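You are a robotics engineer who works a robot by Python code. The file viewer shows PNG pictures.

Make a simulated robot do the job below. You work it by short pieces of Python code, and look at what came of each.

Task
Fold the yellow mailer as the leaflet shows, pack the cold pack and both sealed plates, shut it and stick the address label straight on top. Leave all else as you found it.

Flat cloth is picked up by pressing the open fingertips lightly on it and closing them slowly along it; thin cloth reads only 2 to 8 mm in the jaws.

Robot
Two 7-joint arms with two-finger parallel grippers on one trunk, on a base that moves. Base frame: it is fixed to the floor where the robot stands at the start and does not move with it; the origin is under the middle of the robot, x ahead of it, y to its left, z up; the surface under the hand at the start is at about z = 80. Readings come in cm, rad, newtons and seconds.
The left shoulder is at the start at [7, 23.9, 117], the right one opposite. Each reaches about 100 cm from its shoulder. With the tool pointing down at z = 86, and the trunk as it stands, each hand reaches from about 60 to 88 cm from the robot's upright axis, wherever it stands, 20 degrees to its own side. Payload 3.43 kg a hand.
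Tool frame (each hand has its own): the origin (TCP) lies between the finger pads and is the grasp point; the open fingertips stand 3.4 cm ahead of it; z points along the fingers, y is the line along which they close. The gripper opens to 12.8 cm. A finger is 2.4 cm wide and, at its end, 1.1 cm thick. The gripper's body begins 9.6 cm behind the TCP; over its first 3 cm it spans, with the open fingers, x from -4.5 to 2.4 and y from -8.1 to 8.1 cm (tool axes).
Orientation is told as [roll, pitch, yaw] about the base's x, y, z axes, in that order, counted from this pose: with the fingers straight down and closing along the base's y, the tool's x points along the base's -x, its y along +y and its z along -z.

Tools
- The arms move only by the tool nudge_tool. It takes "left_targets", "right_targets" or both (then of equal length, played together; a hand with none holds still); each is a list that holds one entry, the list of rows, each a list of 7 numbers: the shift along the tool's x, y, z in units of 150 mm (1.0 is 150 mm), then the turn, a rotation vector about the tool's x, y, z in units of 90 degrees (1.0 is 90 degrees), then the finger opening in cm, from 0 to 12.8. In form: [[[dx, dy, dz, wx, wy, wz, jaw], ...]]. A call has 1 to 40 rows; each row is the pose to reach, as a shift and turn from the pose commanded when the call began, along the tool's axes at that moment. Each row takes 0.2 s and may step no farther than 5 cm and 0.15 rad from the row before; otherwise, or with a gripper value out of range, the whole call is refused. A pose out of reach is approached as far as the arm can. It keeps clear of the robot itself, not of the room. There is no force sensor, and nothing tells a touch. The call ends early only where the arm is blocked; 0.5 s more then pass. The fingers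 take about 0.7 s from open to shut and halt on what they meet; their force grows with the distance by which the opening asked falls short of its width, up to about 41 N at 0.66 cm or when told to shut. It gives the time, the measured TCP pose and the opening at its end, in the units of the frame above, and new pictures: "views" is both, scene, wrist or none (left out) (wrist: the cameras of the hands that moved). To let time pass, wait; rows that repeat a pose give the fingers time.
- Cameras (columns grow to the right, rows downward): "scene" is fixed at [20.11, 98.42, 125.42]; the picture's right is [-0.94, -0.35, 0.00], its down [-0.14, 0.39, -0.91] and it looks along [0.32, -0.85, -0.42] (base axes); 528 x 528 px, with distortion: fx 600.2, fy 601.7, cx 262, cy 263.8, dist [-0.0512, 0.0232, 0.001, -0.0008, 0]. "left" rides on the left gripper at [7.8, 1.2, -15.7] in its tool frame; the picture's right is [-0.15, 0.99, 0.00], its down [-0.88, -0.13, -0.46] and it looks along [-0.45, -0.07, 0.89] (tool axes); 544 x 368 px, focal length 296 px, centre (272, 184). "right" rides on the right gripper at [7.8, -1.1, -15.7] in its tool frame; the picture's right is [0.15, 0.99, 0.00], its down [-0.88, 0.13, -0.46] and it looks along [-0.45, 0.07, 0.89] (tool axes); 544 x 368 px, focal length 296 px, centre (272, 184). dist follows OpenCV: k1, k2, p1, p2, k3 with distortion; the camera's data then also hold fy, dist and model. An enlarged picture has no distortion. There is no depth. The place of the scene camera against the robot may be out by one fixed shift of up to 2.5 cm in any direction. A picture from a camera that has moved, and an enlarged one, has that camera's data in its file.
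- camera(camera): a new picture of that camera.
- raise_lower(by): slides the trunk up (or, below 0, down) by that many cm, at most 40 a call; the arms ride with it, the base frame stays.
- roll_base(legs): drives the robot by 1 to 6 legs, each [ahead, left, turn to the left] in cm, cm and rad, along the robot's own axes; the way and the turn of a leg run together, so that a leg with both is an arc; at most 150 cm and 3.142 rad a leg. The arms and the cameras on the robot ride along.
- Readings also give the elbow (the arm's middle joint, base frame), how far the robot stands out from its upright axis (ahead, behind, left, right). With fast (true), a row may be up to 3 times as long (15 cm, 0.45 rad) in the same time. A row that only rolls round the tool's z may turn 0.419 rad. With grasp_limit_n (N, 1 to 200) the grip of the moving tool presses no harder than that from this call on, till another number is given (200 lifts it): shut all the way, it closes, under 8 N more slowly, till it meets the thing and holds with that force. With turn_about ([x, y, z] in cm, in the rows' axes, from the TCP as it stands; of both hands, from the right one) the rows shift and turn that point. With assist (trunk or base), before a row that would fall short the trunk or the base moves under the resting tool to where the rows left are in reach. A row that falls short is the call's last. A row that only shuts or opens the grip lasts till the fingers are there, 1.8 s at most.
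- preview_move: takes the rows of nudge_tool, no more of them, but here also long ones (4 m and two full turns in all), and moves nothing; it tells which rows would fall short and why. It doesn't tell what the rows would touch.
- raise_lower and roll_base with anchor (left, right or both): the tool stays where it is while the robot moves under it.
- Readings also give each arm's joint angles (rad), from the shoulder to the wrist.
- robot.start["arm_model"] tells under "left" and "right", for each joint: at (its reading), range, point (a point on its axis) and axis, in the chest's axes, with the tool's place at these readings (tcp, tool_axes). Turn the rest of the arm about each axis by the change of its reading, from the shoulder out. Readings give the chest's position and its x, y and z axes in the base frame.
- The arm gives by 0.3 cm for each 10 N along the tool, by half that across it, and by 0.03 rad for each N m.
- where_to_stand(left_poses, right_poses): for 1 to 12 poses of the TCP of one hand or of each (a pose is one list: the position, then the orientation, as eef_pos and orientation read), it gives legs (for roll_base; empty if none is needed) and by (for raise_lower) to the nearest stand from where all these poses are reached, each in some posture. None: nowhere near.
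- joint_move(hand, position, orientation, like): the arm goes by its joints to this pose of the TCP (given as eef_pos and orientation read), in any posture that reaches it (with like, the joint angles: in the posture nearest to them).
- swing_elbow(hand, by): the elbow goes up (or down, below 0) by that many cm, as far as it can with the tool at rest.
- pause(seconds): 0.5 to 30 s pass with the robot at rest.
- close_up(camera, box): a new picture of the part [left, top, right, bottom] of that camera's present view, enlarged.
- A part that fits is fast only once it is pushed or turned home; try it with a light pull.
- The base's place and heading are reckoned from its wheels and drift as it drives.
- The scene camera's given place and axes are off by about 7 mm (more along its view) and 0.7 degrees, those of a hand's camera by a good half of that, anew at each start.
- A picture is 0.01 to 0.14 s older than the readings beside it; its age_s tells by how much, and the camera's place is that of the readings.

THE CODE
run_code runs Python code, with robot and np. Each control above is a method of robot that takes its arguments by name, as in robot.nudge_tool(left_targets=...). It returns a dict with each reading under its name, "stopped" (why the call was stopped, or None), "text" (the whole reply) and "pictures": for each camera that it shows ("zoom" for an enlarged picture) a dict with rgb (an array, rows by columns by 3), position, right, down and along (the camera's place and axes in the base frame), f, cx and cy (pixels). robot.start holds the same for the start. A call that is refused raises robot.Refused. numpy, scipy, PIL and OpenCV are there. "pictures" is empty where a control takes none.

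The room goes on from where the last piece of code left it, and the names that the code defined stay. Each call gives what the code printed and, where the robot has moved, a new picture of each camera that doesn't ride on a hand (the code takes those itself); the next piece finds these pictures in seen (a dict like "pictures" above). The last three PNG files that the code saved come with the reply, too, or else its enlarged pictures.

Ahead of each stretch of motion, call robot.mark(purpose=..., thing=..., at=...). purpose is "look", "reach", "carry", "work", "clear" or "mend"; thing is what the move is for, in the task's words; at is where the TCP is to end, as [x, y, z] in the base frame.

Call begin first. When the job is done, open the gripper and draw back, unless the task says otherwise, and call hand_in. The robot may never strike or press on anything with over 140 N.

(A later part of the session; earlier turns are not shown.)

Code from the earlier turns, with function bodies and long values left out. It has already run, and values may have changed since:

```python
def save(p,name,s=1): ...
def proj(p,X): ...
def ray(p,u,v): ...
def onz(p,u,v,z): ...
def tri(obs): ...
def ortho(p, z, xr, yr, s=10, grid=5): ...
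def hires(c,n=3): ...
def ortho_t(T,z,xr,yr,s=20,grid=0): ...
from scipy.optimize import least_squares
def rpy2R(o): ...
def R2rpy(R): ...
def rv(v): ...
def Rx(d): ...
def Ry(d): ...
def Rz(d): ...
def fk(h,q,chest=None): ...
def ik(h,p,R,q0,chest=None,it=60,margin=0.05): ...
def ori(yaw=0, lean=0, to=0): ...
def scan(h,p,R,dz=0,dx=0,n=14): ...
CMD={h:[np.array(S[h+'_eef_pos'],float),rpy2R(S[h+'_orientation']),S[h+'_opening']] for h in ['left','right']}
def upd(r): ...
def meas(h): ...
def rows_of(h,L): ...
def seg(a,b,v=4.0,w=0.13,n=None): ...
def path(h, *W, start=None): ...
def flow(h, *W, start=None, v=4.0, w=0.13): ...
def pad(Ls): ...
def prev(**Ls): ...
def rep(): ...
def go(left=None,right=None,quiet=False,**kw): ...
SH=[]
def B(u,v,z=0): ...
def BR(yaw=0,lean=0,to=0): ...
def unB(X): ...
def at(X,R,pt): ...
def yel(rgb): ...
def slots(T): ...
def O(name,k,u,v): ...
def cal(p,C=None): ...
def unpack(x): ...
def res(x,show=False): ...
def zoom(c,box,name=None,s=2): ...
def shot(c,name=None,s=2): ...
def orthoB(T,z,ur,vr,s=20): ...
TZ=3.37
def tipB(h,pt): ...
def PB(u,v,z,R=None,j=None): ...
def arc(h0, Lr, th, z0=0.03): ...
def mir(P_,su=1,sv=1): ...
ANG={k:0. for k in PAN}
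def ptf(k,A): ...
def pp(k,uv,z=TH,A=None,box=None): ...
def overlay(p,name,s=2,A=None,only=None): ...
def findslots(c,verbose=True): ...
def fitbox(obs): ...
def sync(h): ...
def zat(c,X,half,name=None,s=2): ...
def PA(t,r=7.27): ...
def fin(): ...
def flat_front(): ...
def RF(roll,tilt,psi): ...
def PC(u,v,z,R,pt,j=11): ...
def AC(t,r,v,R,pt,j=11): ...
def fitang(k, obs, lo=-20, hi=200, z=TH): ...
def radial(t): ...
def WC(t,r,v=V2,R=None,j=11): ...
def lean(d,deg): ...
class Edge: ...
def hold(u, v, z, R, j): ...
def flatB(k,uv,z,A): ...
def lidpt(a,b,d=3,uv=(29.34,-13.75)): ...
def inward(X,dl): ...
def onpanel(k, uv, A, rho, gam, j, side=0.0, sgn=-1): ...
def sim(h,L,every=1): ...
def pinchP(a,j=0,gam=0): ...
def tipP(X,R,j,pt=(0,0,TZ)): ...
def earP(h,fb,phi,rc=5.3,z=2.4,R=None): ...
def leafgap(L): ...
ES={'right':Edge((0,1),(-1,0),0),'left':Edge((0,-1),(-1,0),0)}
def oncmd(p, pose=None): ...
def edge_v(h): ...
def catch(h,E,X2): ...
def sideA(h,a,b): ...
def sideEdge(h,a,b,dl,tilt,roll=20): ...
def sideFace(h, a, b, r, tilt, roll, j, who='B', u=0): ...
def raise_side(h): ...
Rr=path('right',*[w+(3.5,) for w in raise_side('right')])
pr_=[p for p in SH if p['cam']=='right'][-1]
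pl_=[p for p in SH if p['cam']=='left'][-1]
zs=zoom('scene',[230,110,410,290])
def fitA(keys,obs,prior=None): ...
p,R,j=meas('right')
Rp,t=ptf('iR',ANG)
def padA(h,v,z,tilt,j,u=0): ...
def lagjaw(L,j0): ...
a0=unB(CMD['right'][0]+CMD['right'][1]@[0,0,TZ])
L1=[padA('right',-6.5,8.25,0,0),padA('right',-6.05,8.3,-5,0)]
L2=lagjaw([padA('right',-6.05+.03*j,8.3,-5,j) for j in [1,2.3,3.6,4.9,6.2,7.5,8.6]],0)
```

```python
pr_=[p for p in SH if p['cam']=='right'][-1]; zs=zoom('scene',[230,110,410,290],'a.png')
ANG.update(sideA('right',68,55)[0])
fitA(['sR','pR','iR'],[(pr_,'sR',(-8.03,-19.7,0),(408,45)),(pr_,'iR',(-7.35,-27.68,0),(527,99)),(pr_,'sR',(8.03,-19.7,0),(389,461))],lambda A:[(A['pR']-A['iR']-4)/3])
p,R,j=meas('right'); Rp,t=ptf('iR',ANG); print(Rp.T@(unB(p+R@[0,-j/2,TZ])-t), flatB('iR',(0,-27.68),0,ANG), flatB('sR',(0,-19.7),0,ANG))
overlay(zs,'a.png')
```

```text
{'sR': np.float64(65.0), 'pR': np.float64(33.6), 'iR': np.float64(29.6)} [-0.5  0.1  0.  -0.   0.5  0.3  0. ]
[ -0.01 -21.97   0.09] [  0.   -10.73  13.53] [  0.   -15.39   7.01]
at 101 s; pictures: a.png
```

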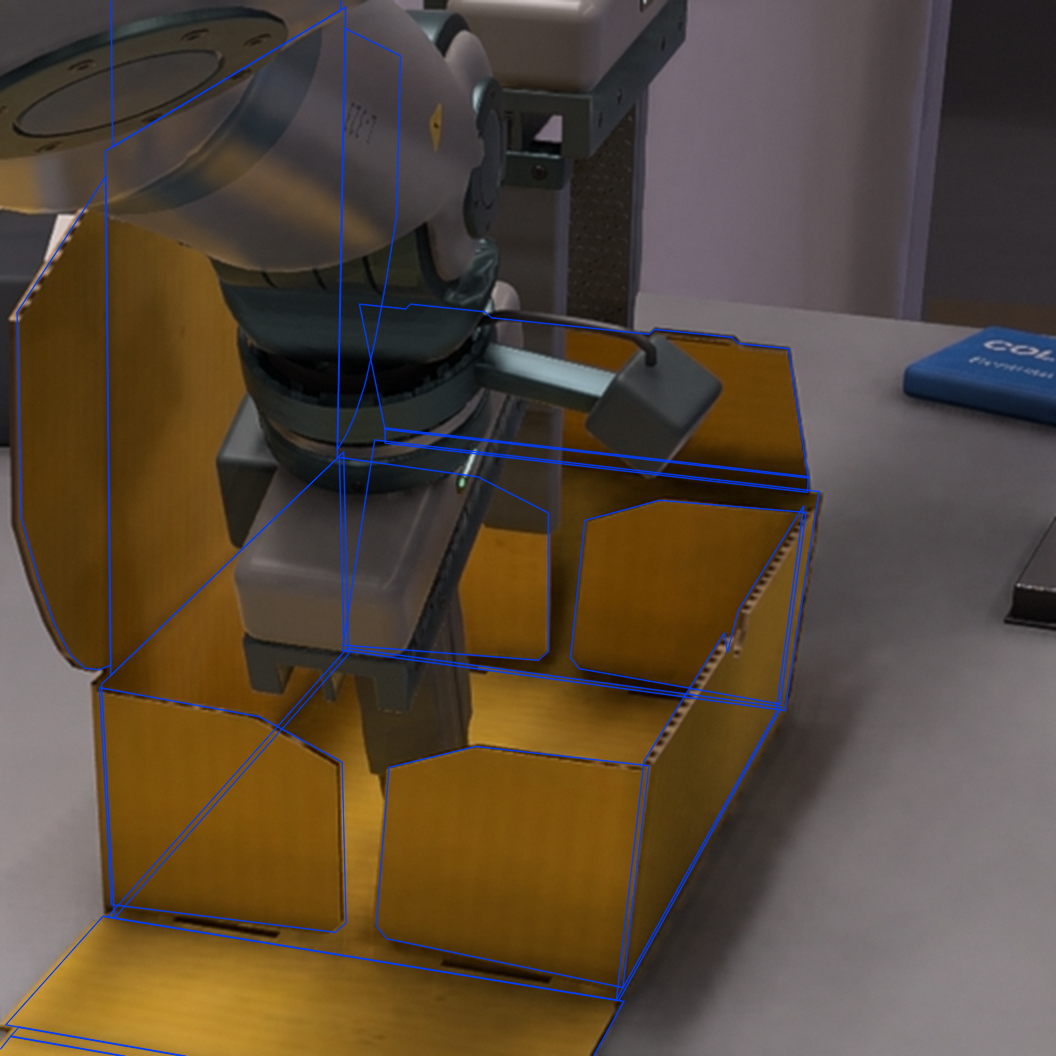

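```python
def padB(h,v,z,tilt,j,u=0):
    E=ES[h]; R=E.R(0,tilt,0); return (at(B(u,v,z),R,[0,E.sB*j/2,TZ]),R,j)
def both(h,b,r,vB,zB,a=89):
    A,n,s=sideA(h,a,b); X=flatB('i'+n,(0,(20.3+r)*s),0,A); dv=abs(vB)-abs(X[1]); dz=X[2]-zB
    return padB(h,abs(vB)*s,zB,np.degrees(np.arctan2(dz,dv)),float(np.hypot(dv,dz)))
h='right'
La=path(h,*[padB(h,*x)+(2.5,) for x in [(-15.6,7.6,2,9.5),(-16,6.2,9,10.5),(-14.2,6.3,22,10.5),(-12.8,6.4,36,10.5),(-12.8,6.4,54,10.5)]])
Lb=lagjaw(path(h,padB(h,-12.8,6.4,53,9.3),padB(h,-12.8,6.4,50,8.1),padB(h,-12.7,6.4,45,7.2),*[both(h,*x) for x in [(66,5,-12.6,6.4),(80,5,-12.5,6.2),(95,5,-12.4,5.7),(110,5,-12.4,5.0),(125,5,-12.4,4.3)]],start=La[-1]),10.5)
for w in La+Lb: print(unB(w[0]+w[1]@[0,-w[2]/2,TZ]),unB(w[0]+w[1]@[0,w[2]/2,TZ]),round(w[2],1))
sim('right',La+Lb,5)
robot.mark(purpose='mend',thing='right side wall of the mailer',at=[float(x) for x in La[-1][0]])
if prev(right=La+Lb):
    go(right=La); ANG.update(sideA('right',85,58)[0]); overlay(shot('right'),'a.png'); overlay(zoom('scene',[230,110,410,290]),'c.png')
```

```text
[ -0.  -15.6   7.6] [-0.   -6.11  7.93] 9.5
[  0.  -16.    6.2] [ 0.   -5.63  7.84] 10.5
[ -0.   -15.13   6.22] [-0.   -5.01  9.03] 10.5
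[ -0.  -14.2   6.3] [ 0.   -4.46 10.23] 10.5
[ -0.   -13.52   6.31] [-0.   -4.34 11.4 ] 10.5
[ -0.  -12.8   6.4] [-0.   -4.31 12.57] 10.5
[ -0.   -12.82   6.33] [-0.   -5.01 13.36] 10.5
[  0.   -12.81   6.33] [ 0.   -5.79 14.14] 10.5
[ -0.  -12.8   6.4] [-0.   -6.63 14.89] 10.5
[ -0.   -13.16   5.92] [-0.   -6.84 14.31] 10.5
[ -0.   -13.19   5.94] [ 0.   -7.21 13.06] 9.3
[  0.   -13.02   6.08] [ 0.   -7.29 11.81] 8.1
[ -0.   -12.82   6.23] [-0.   -7.16 10.67] 7.2
[  0.   -12.61   6.26] [ 0.   -7.07  9.93] 6.6
[  0.   -12.55   6.17] [ 0.   -6.85  9.34] 6.5
[  0.   -12.54   5.64] [-0.  -6.6  8. ] 6.4
[  0.   -12.58   4.95] [ 0.   -6.73  6.65] 6.1
[  0.   -12.71   4.24] [ 0.   -7.12  5.41] 5.7
[  0.  -12.4   4.3] [ 0.   -7.43  5.34] 5.1
0 err 0.000 q [ 1.13  0.66 -1.47  2.09  1.2  -1.56  1.4 ] elbow [ 39.48 -47.49 115.15] wrist [ -0.   -11.79  34.72]
5 err 0.000 q [ 0.92  0.92 -1.28  2.07  1.46 -1.    0.98] elbow [ 30.16 -55.92 113.58] wrist [ -0.   -24.41  31.31]
10 err 0.000 q [ 0.78  1.01 -1.2   1.97  1.79 -0.82  0.58] elbow [ 25.71 -58.34 112.82] wrist [ -0.   -30.86  26.84]
15 err 0.000 q [ 1.02  0.83 -1.39  2.08  1.28 -1.19  1.19] elbow [ 33.91 -53.12 114.08] wrist [ -0.   -19.52  31.89]
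18 err 0.000 q [ 1.05  0.74 -1.46  2.06  1.18 -1.34  1.29] elbow [ 36.57 -50.15 113.62] wrist [  0.   -15.46  31.22]
preview 19 every row is in reach
left pos [48.    2.17 83.7 ] err [ 0.03 -0.09  0.73] rot err [-0.55 -0.46 -0.2 ] jaw 0.0 / 0 q [ 1.28  0.54 -1.92  1.94 -1.99  0.77 -1.63]
right pos [ 48.24 -15.9   93.84] err [ 0.14 -0.46  1.28] rot err [-1.63 -0.06 -0.31] jaw 10.15 / 10.5 q [ 0.78  1.02 -1.16  1.99  1.83 -0.82  0.57]
t 103.7 chest [-0.09, -0.16, 130.01] base [-0.07, -0.1, 0.003]
at 104 s; pictures: scene, a.png, c.png
```

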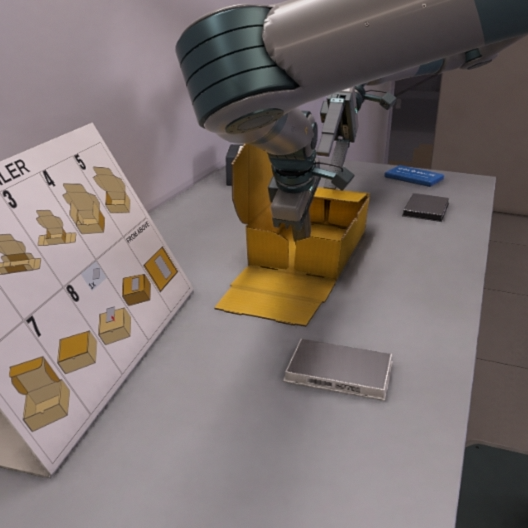

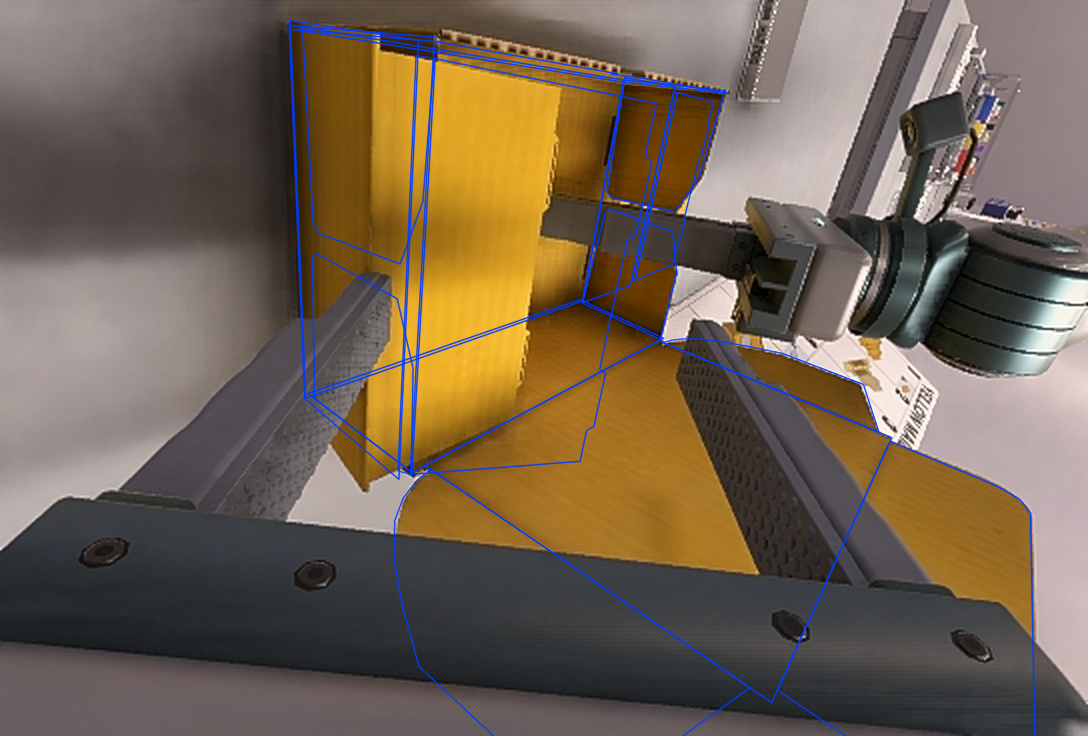

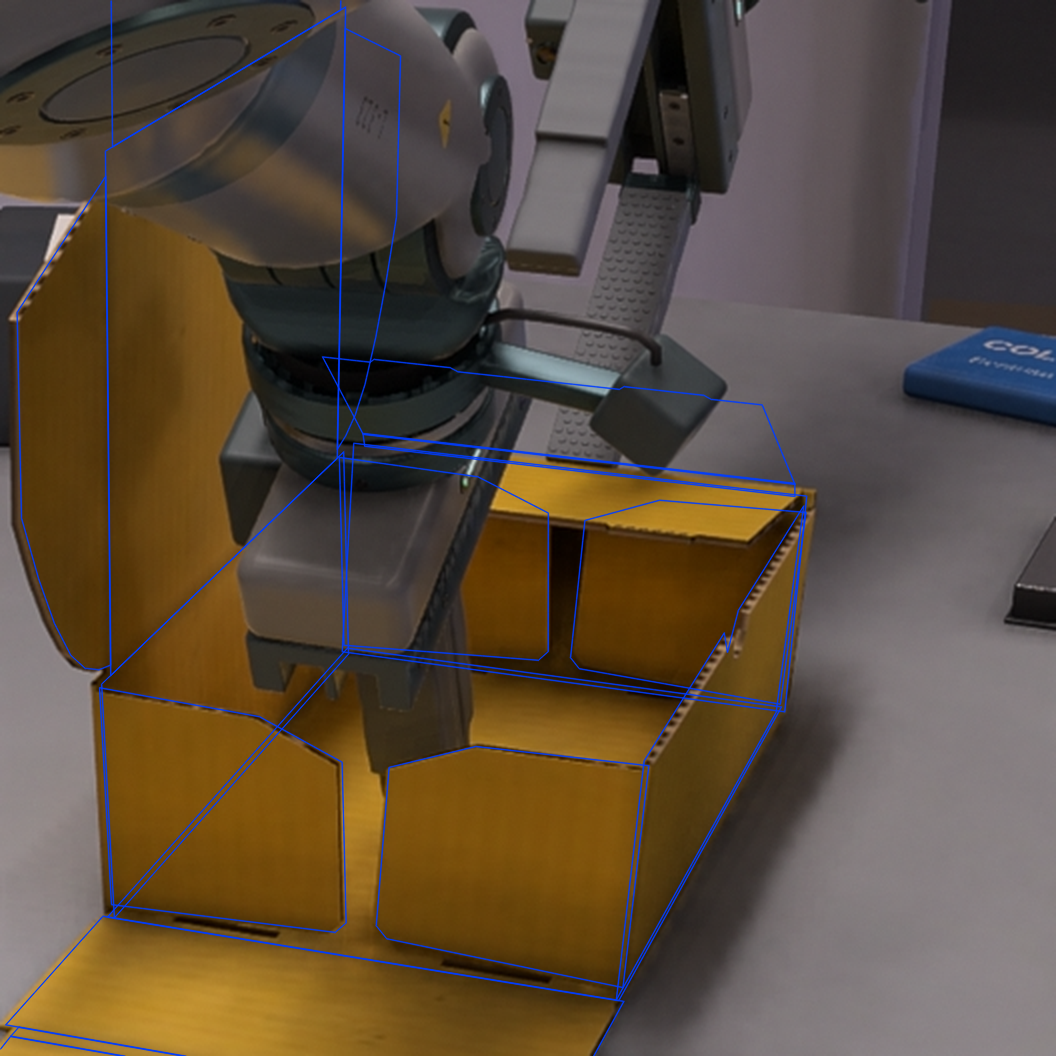

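```python
p0=CMD['right'][0]
robot.mark(purpose='mend',thing='right side wall of the mailer',at=[float(x) for x in p0+[0,-.4,1.4]])
go(right=[(p0+[0,-.2,.8],CMD['right'][1],10.5),(p0+[0,-.4,1.45],CMD['right'][1],10.5)])
pr_=shot('right','a.png'); zs=zoom('scene',[230,110,410,290],'c.png'); zat('right',B(0,-13,8),60,'b.png')
p,R,j=meas('right'); print(unB(p+R@[0,-j/2,TZ]),unB(p+R@[0,-j/2-.85,TZ]))
```

```text
left pos [48.02  2.17 83.69] err [ 0.05 -0.09  0.72] rot err [-0.67 -0.18 -0.2 ] jaw 0.0 / 0 q [ 1.28  0.54 -1.92  1.94 -1.99  0.77 -1.63]
right pos [ 48.22 -15.94  94.16] err [ 0.12 -0.1   0.15] rot err [-0.83  0.11 -0.31] jaw 10.37 / 10.5 q [ 0.77  1.03 -1.15  2.    1.85 -0.82  0.56]
t 104.4 chest [0.14, -0.13, 129.94] base [-0.07, -0.09, 0.003]
[  0.1  -13.36   8.06] [  0.09 -13.87   7.38]
at 105 s; pictures: scene, a.png, c.png, b.png
```

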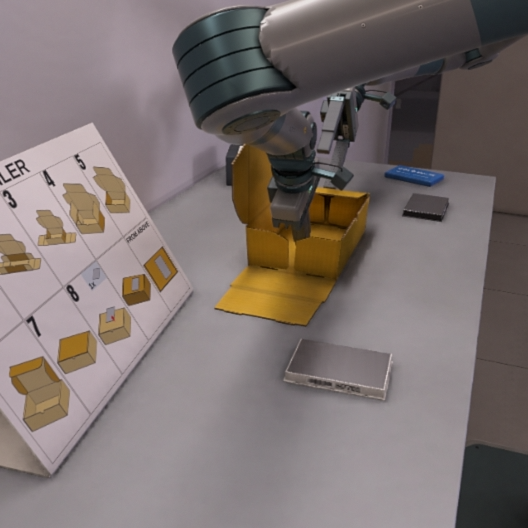

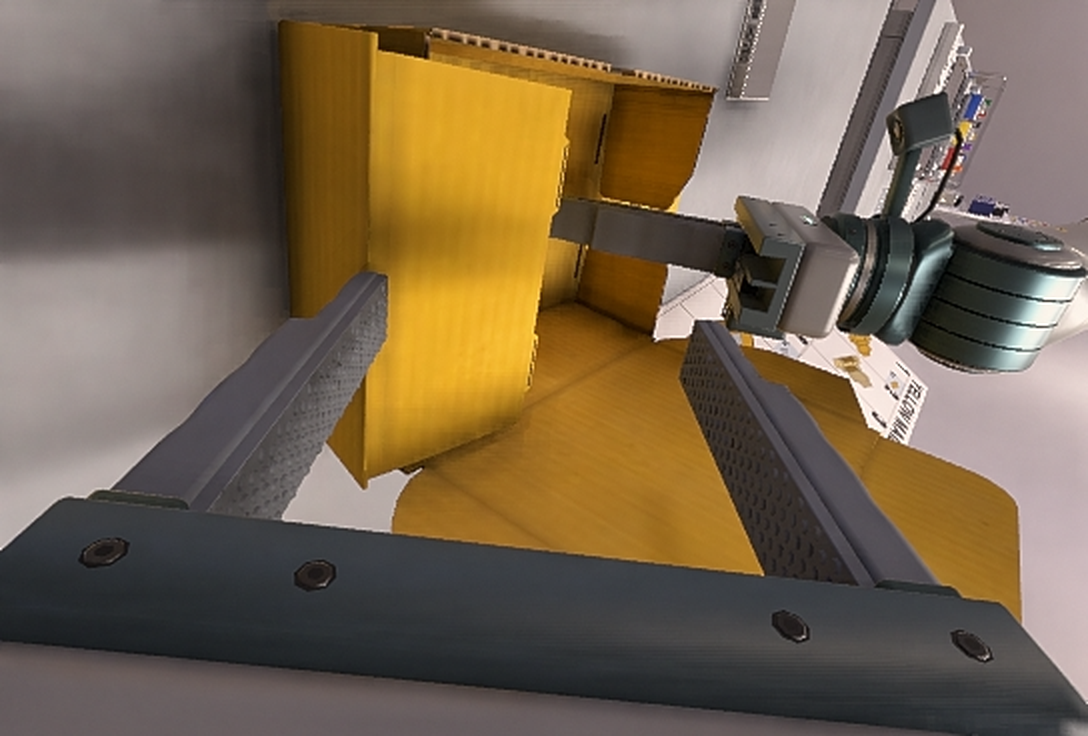

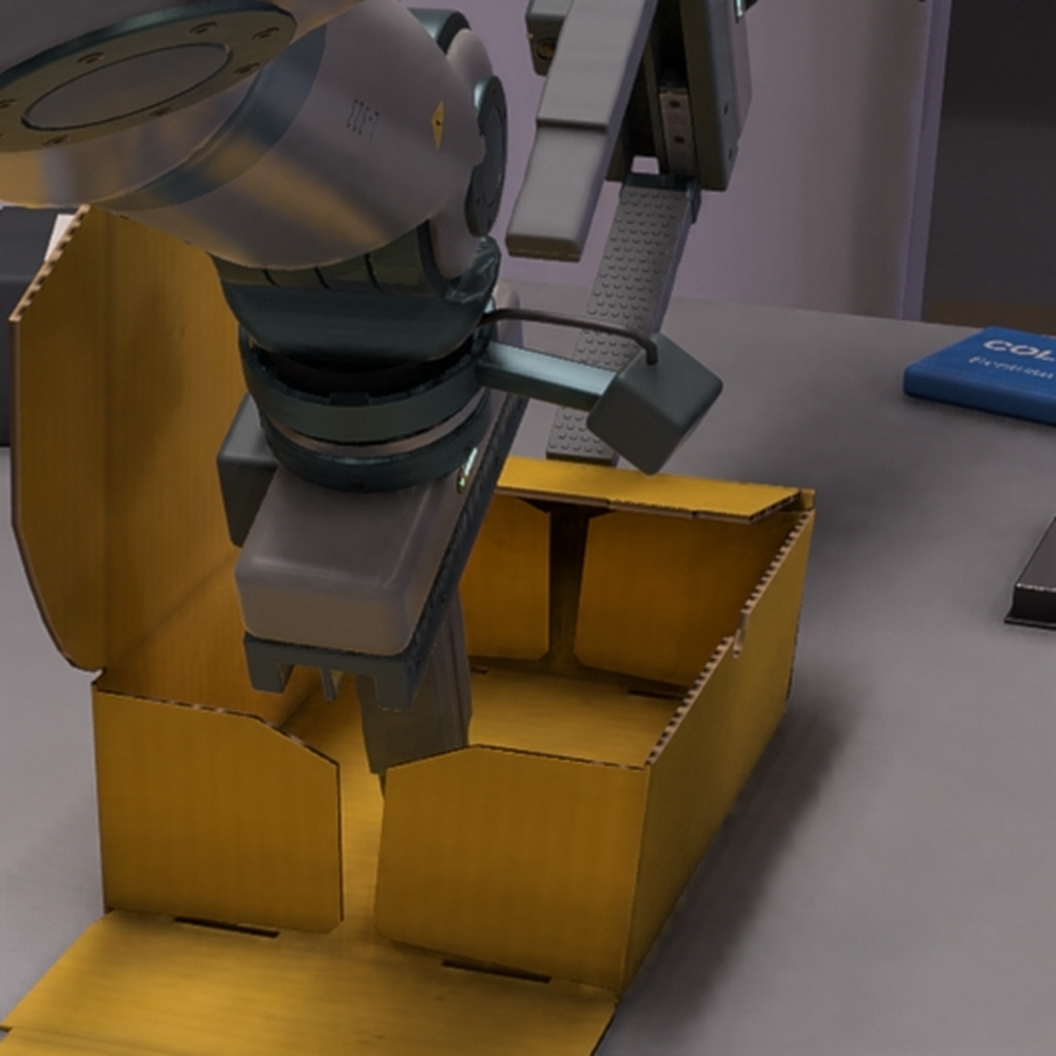

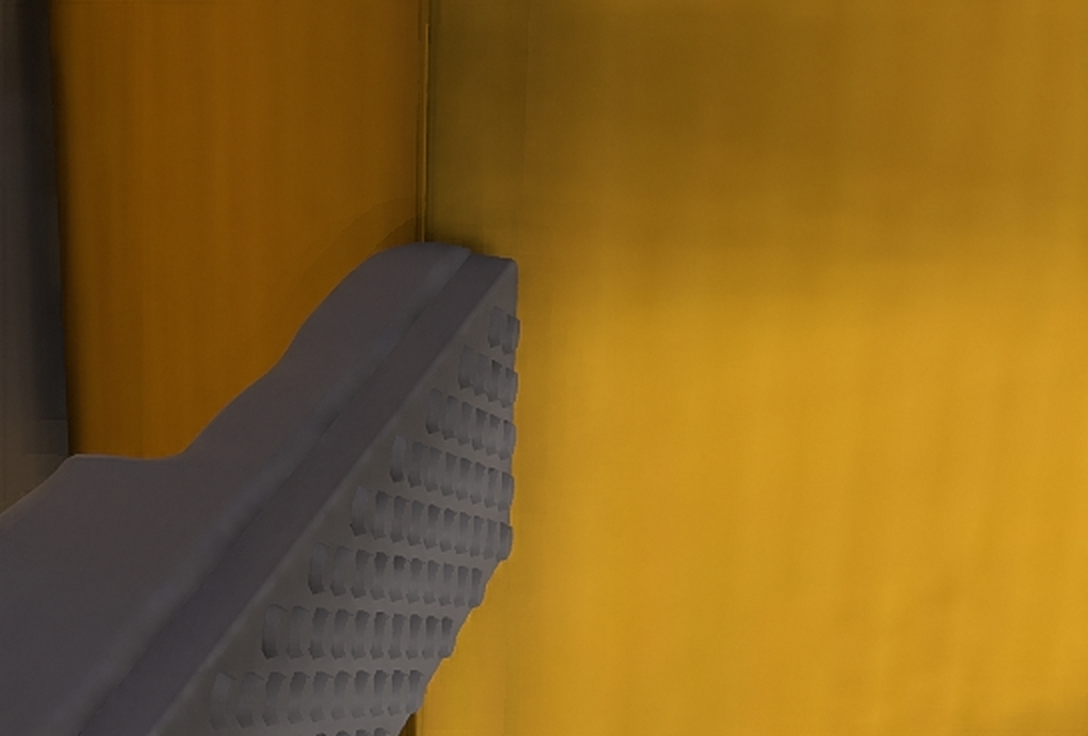

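```python
h='right'
La=path(h,*[padB(h,*x)+(2.5,) for x in [(-15.2,8.2,54,10.5),(-17.3,7.2,54,10.5),(-18.4,5.6,54,10.5),(-17,4.3,54,10.5),(-15.5,4.5,54,10.5),(-14.1,5.2,54,10.5),(-12.8,5.8,54,10.5)]])
robot.mark(purpose='mend',thing='right side wall of the mailer',at=[float(x) for x in La[-1][0]])
if prev(right=La):
    go(right=La); ANG.update(sideA('right',85,60)[0]); pr_=shot('right'); overlay(pr_,'a.png'); zs=zoom('scene',[230,110,410,290]); overlay(zs,'c.png')
```

```text
preview 7 every row is in reach
left pos [48.02  2.17 83.68] err [ 0.05 -0.09  0.71] rot err [-0.67 -0.12 -0.2 ] jaw 0.0 / 0 q [ 1.28  0.54 -1.92  1.94 -1.99  0.77 -1.62]
right pos [ 48.14 -15.31  91.7 ] err [ 0.04  0.13 -0.26] rot err [-0.2   0.11 -0.14] jaw 10.47 / 10.5 q [ 0.74  1.   -1.17  1.96  1.85 -0.79  0.52]
t 106.4 chest [0.32, 0.0, 129.92] base [-0.07, -0.1, 0.003]
at 106 s; pictures: scene, a.png, c.png
```

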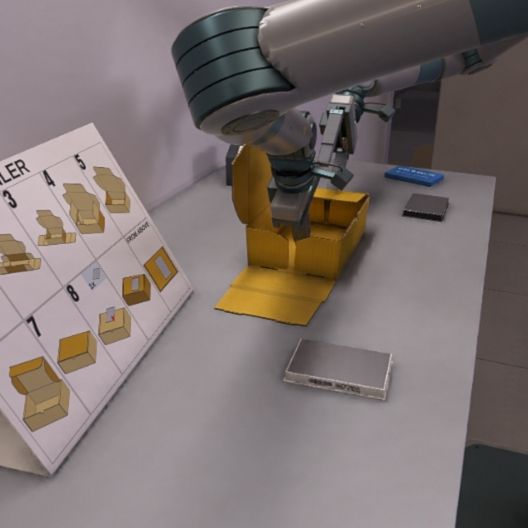

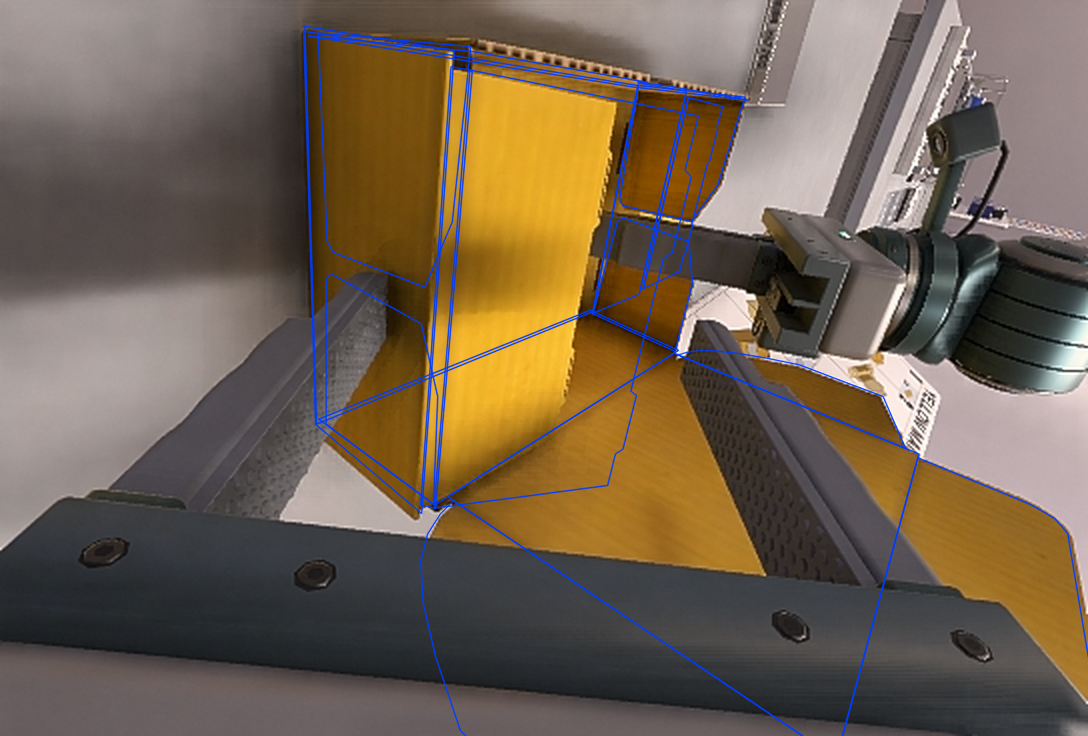

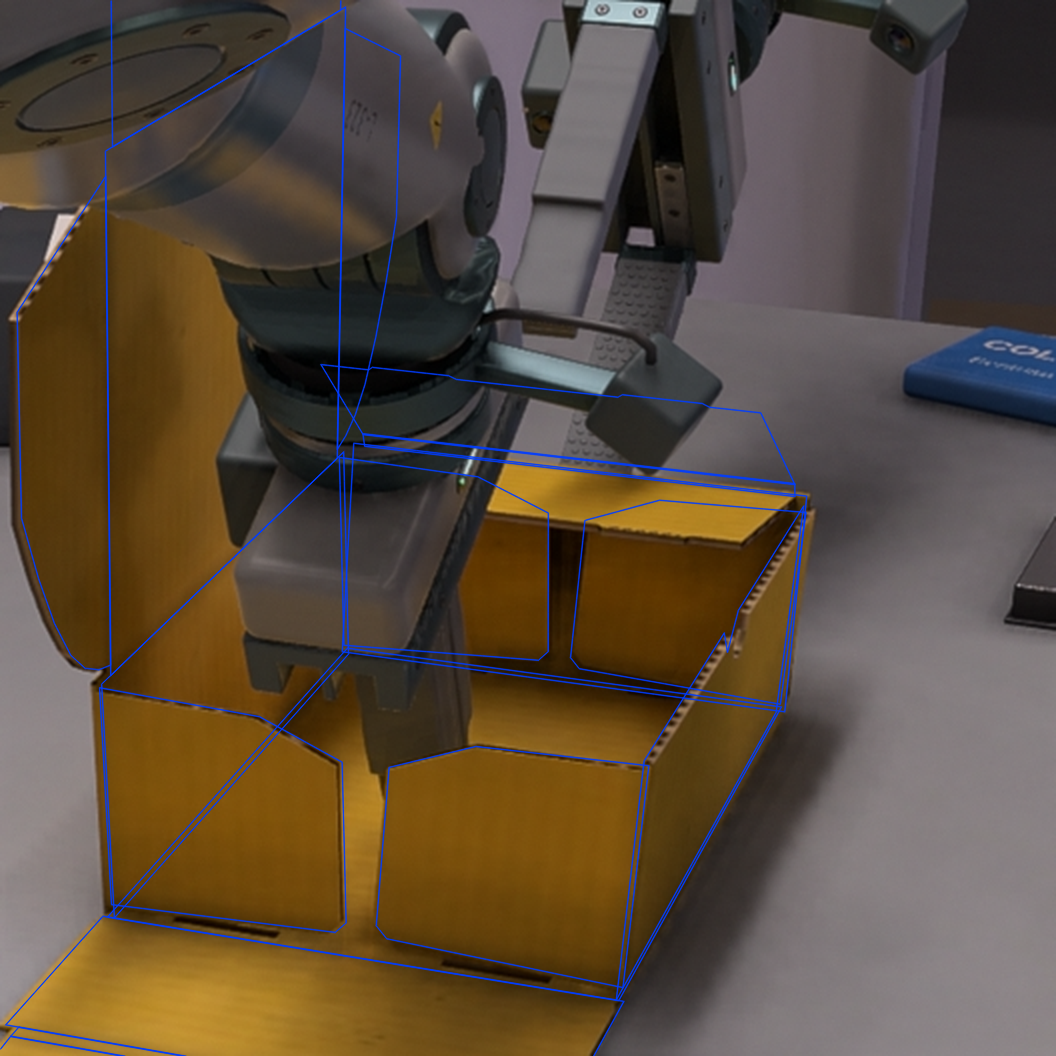

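```python
def smoothjaw(L,j0,k=.6):
    js=[j0]+[x[2] for x in L]; return [(p,R,k*js[i]+(1-k)*js[i+1]) for i,(p,R,j) in enumerate(L)]+[L[-1]]
Lb=smoothjaw(path(h,padB(h,-12.8,5.8,47,9.3),padB(h,-12.75,5.8,40,8.2),padB(h,-12.7,5.8,33,7.2),*[both(h,*x) for x in [(86,5,-12.55,5.8),(98,5,-12.45,5.6),(112,5,-12.4,5.0),(126,5,-12.4,4.3),(140,5,-12.4,3.6)]]),10.5)
robot.mark(purpose='work',thing='right side wall of the mailer',at=[float(x) for x in Lb[-1][0]])
if prev(right=Lb):
    go(right=Lb); ANG.update(sideA('right',89,140)[0]); overlay(shot('right'),'a.png'); overlay(shot('left'),'b.png'); zoom('scene',[270,150,390,270],'c.png')
```

```text
preview 9 every row is in reach
left pos [48.02  2.18 83.68] err [ 0.05 -0.08  0.71] rot err [-0.78 -0.18 -0.2 ] jaw 0.0 / 0 q [ 1.28  0.54 -1.92  1.94 -1.99  0.77 -1.62]
right pos [ 48.18 -13.73  87.19] err [ 0.09  0.12 -0.  ] rot err [ 0.08  0.06 -0.14] jaw 4.29 / 4.21 q [ 1.05  0.71 -1.47  2.06  1.15 -1.38  1.33]
t 108.6 chest [0.33, 0.04, 130.07] base [-0.07, -0.09, 0.003]
at 109 s; pictures: scene, a.png, b.png, c.png
```

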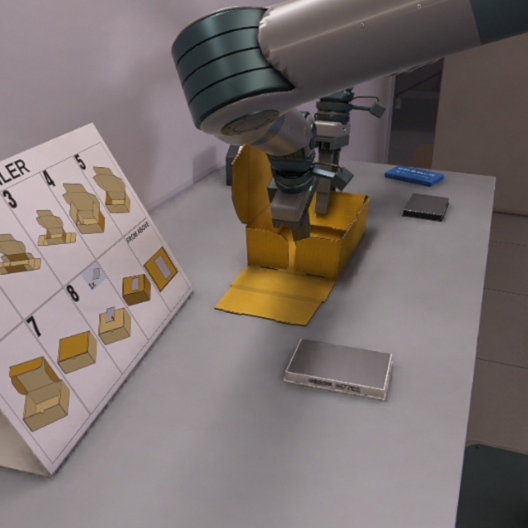

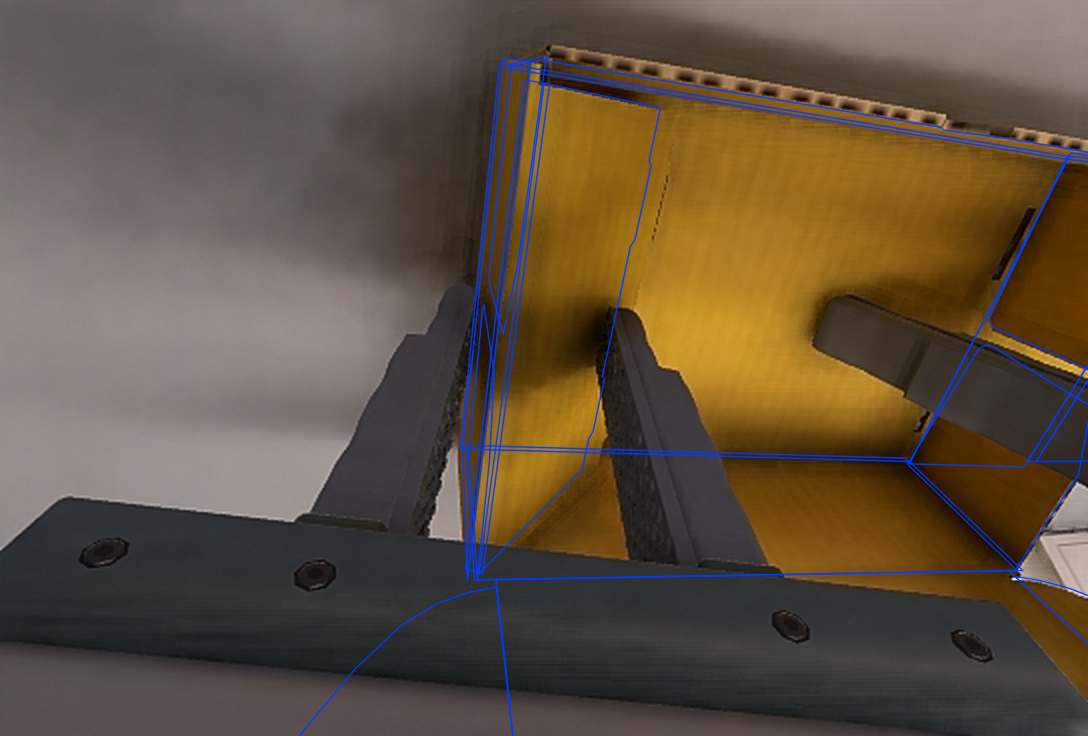

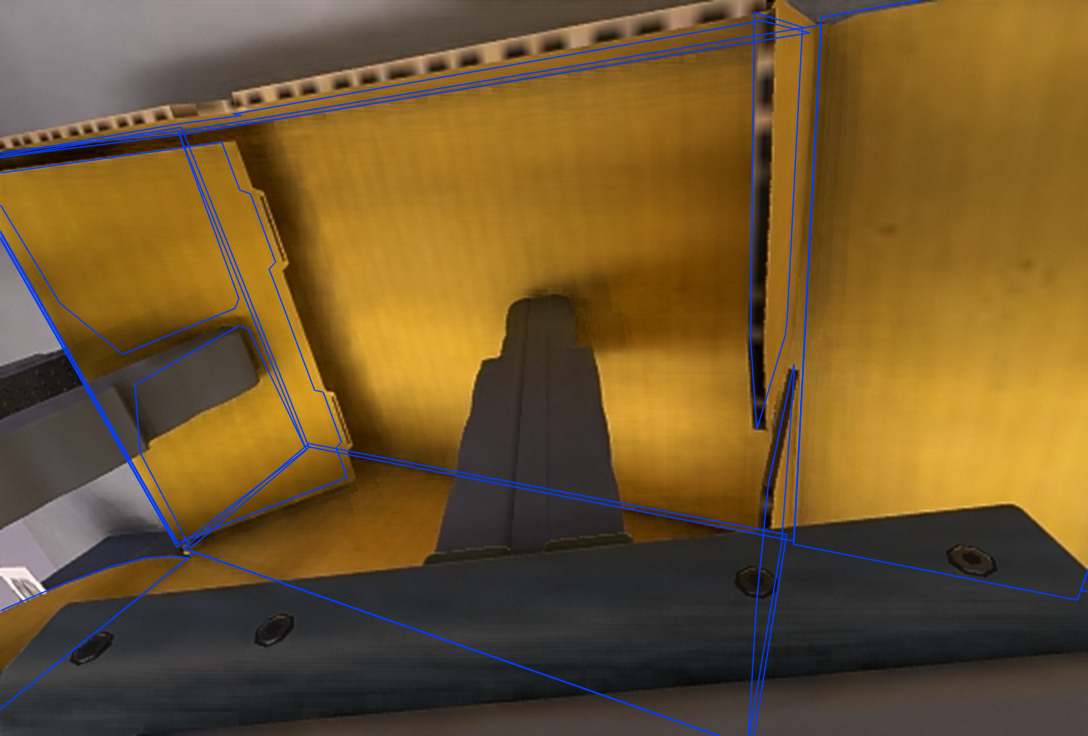

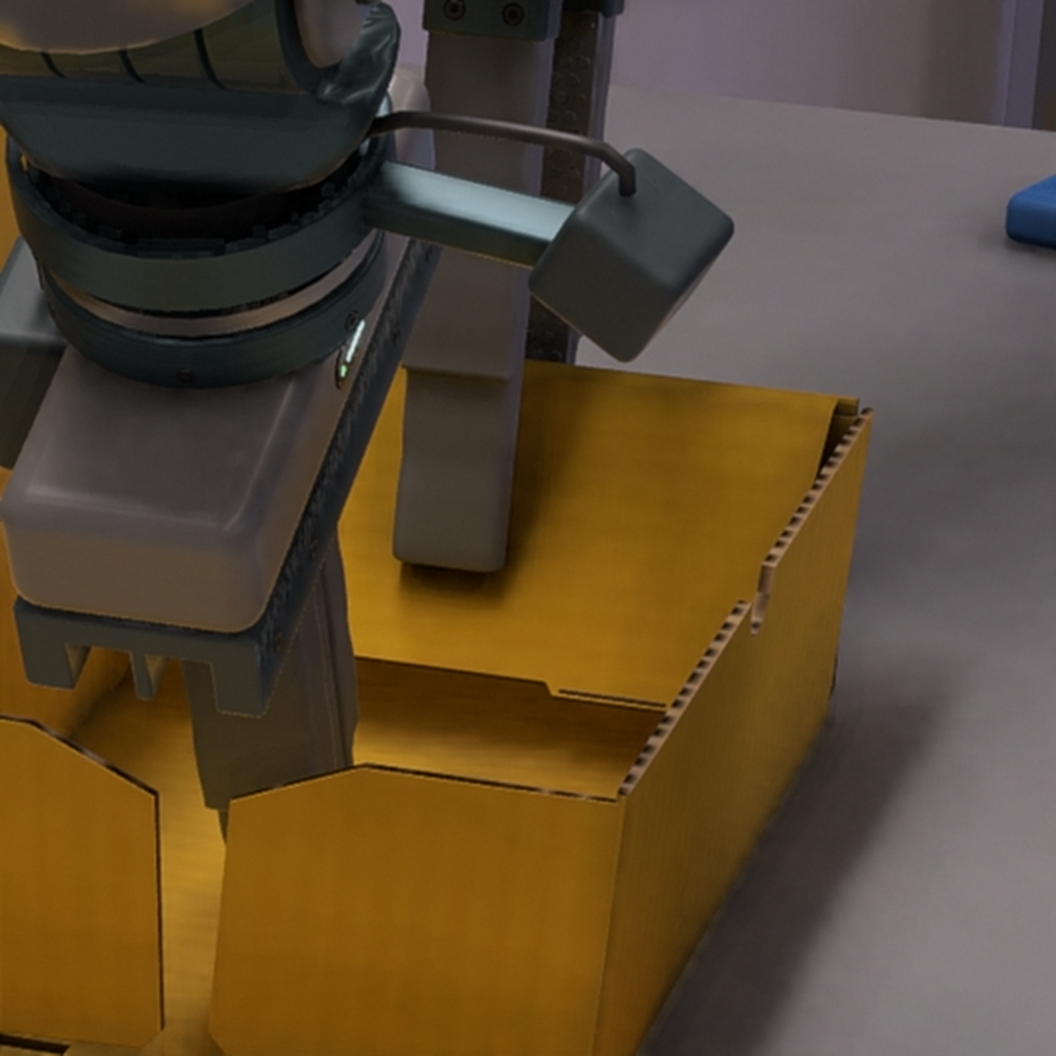

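```python
Lc=smoothjaw([padB(h,-12.35,3.0,3,3.2),padB(h,-12.3,2.6,1,2.2),padB(h,-12.25,2.3,0,1.4),padB(h,-12.2,2.2,0,.85)],4.2)
Lc.append((Lc[-1][0],Lc[-1][1],0))
robot.mark(purpose='work',thing='right side wall of the mailer',at=[float(x) for x in Lc[-1][0]])
go(right=Lc); ANG.update(sR=90,pR=90,iR=90)
overlay(shot('right'),'a.png'); zat('left',B(0,-11,2),110,'b.png'); zoom('scene',[270,150,390,270],'c.png')
```

```text
left pos [48.01  2.21 83.69] err [ 0.04 -0.05  0.72] rot err [-0.84 -0.35 -0.2 ] jaw 0.0 / 0 q [ 1.28  0.54 -1.92  1.94 -1.99  0.76 -1.63]
right pos [ 48.2  -14.01  86.42] err [0.1  0.76 0.92] rot err [ 1.55  0.07 -0.2 ] jaw 2.19 / 0 q [ 1.07  0.65 -1.51  2.03  1.11 -1.5   1.38]
t 109.9 chest [0.18, 0.14, 129.94] base [-0.07, -0.09, 0.003]
at 110 s; pictures: scene, a.png, b.png, c.png
```

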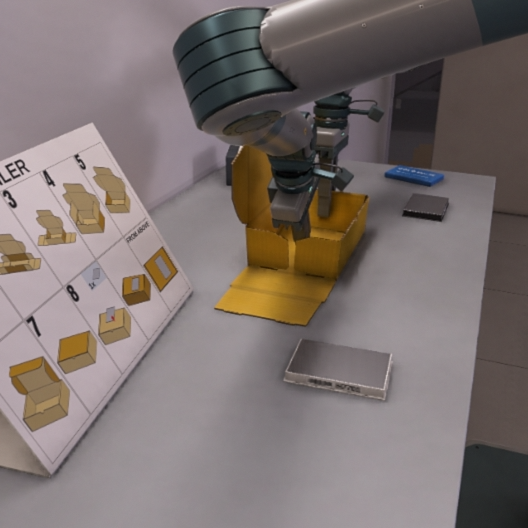

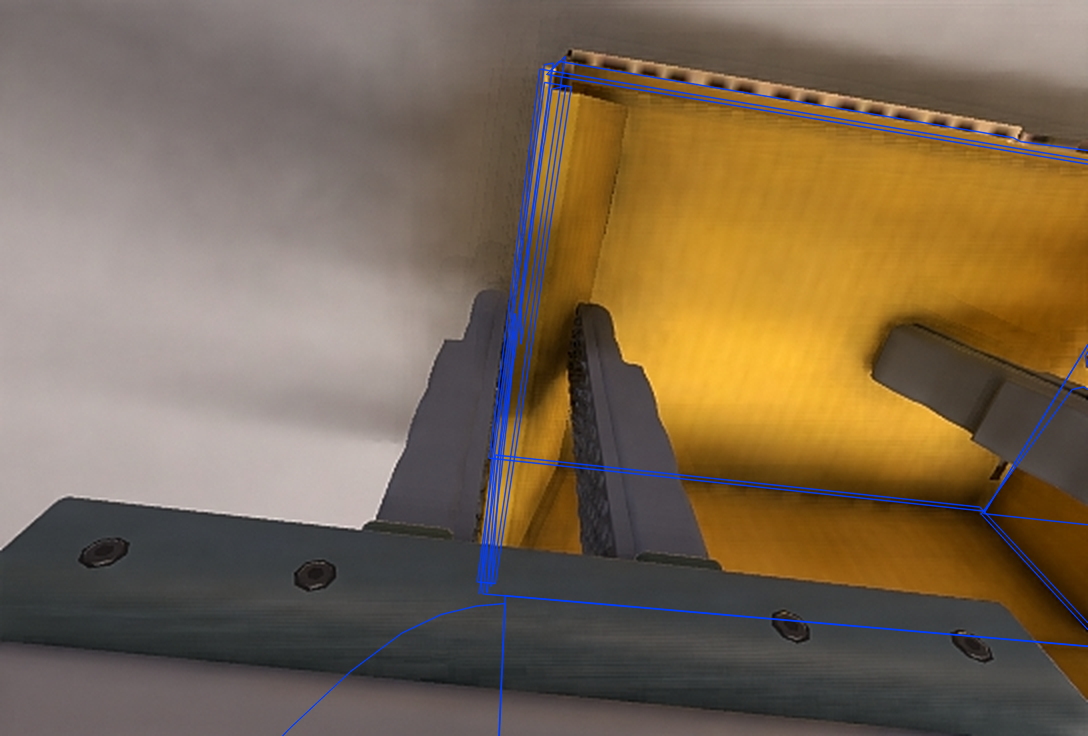

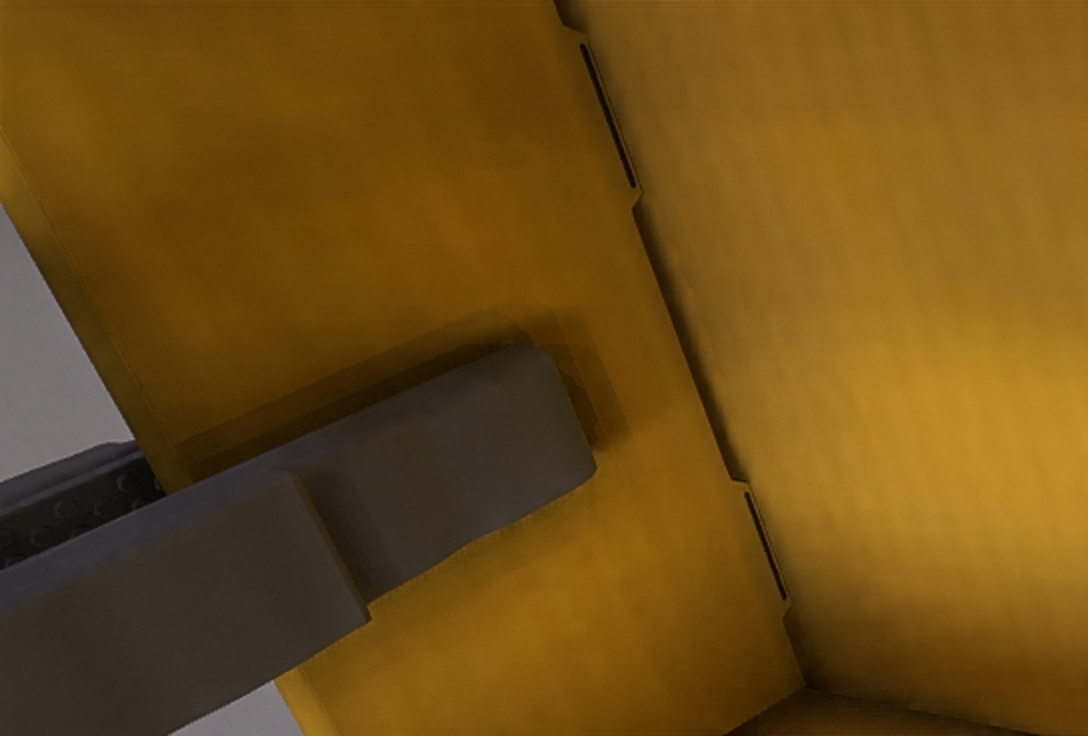

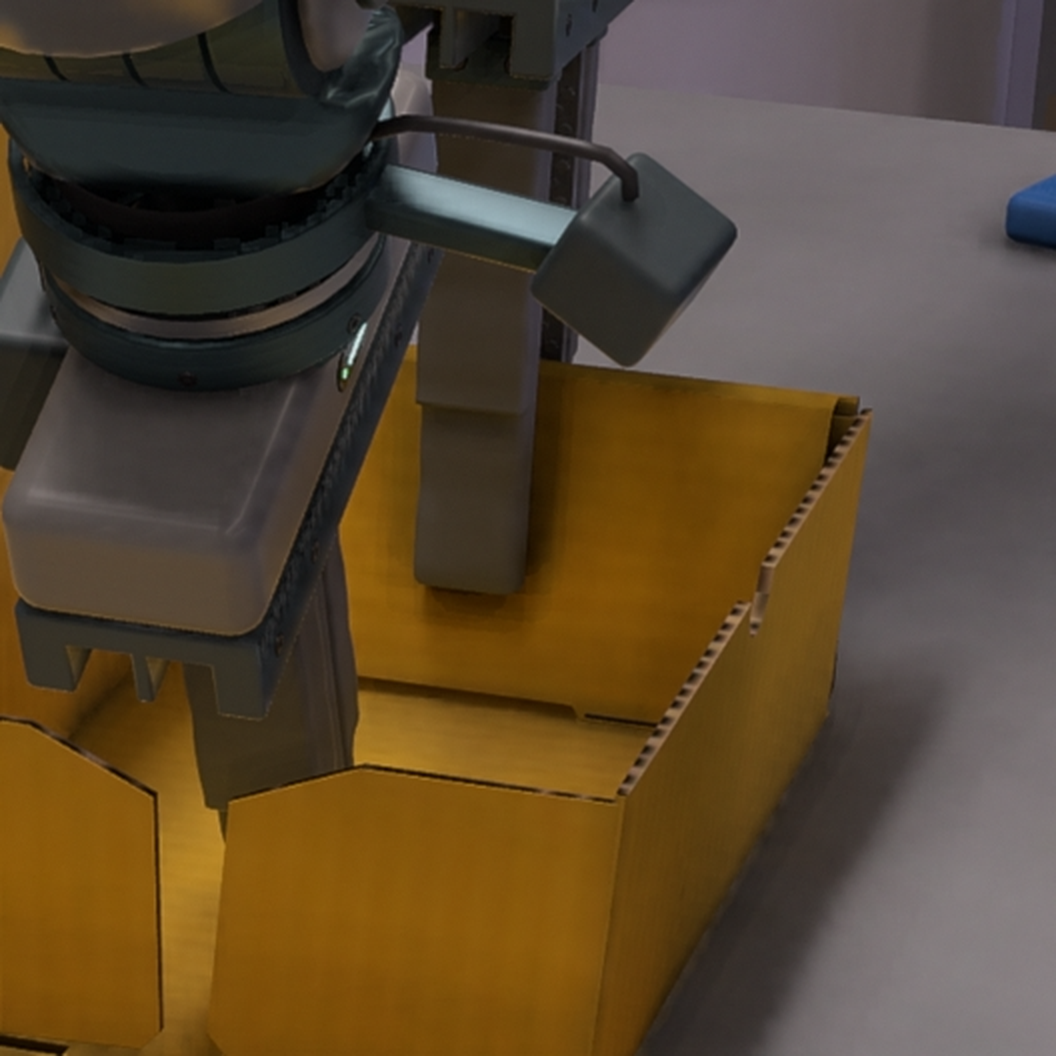

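```python
p0,Rq,_=CMD['right']
robot.mark(purpose='work',thing='right side wall of the mailer',at=[float(x) for x in p0+[0,0,1.2]])
go(right=[(p0+[0,.15,.5],Rq,0),(p0+[0,.15,.95],Rq,0),(p0+[0,.1,1.2],Rq,0)])
overlay(shot('right'),'a.png'); zat('left',B(0,-11,2),110,'b.png'); zoom('scene',[270,150,390,270],'c.png')
```

```text
left pos [48.17  2.05 83.6 ] err [ 0.2  -0.21  0.63] rot err [-0.95 -0.35 -0.26] jaw 0.0 / 0 q [ 1.28  0.54 -1.92  1.94 -1.99  0.77 -1.62]
right pos [ 48.15 -14.21  86.51] err [ 0.05  0.46 -0.19] rot err [ 1.55  0.12 -0.2 ] jaw 2.18 / 0 q [ 1.07  0.65 -1.51  2.04  1.11 -1.5   1.38]
t 110.9 chest [0.57, -0.0, 130.03] base [-0.06, -0.11, 0.003]
at 111 s; pictures: scene, a.png, b.png, c.png
```

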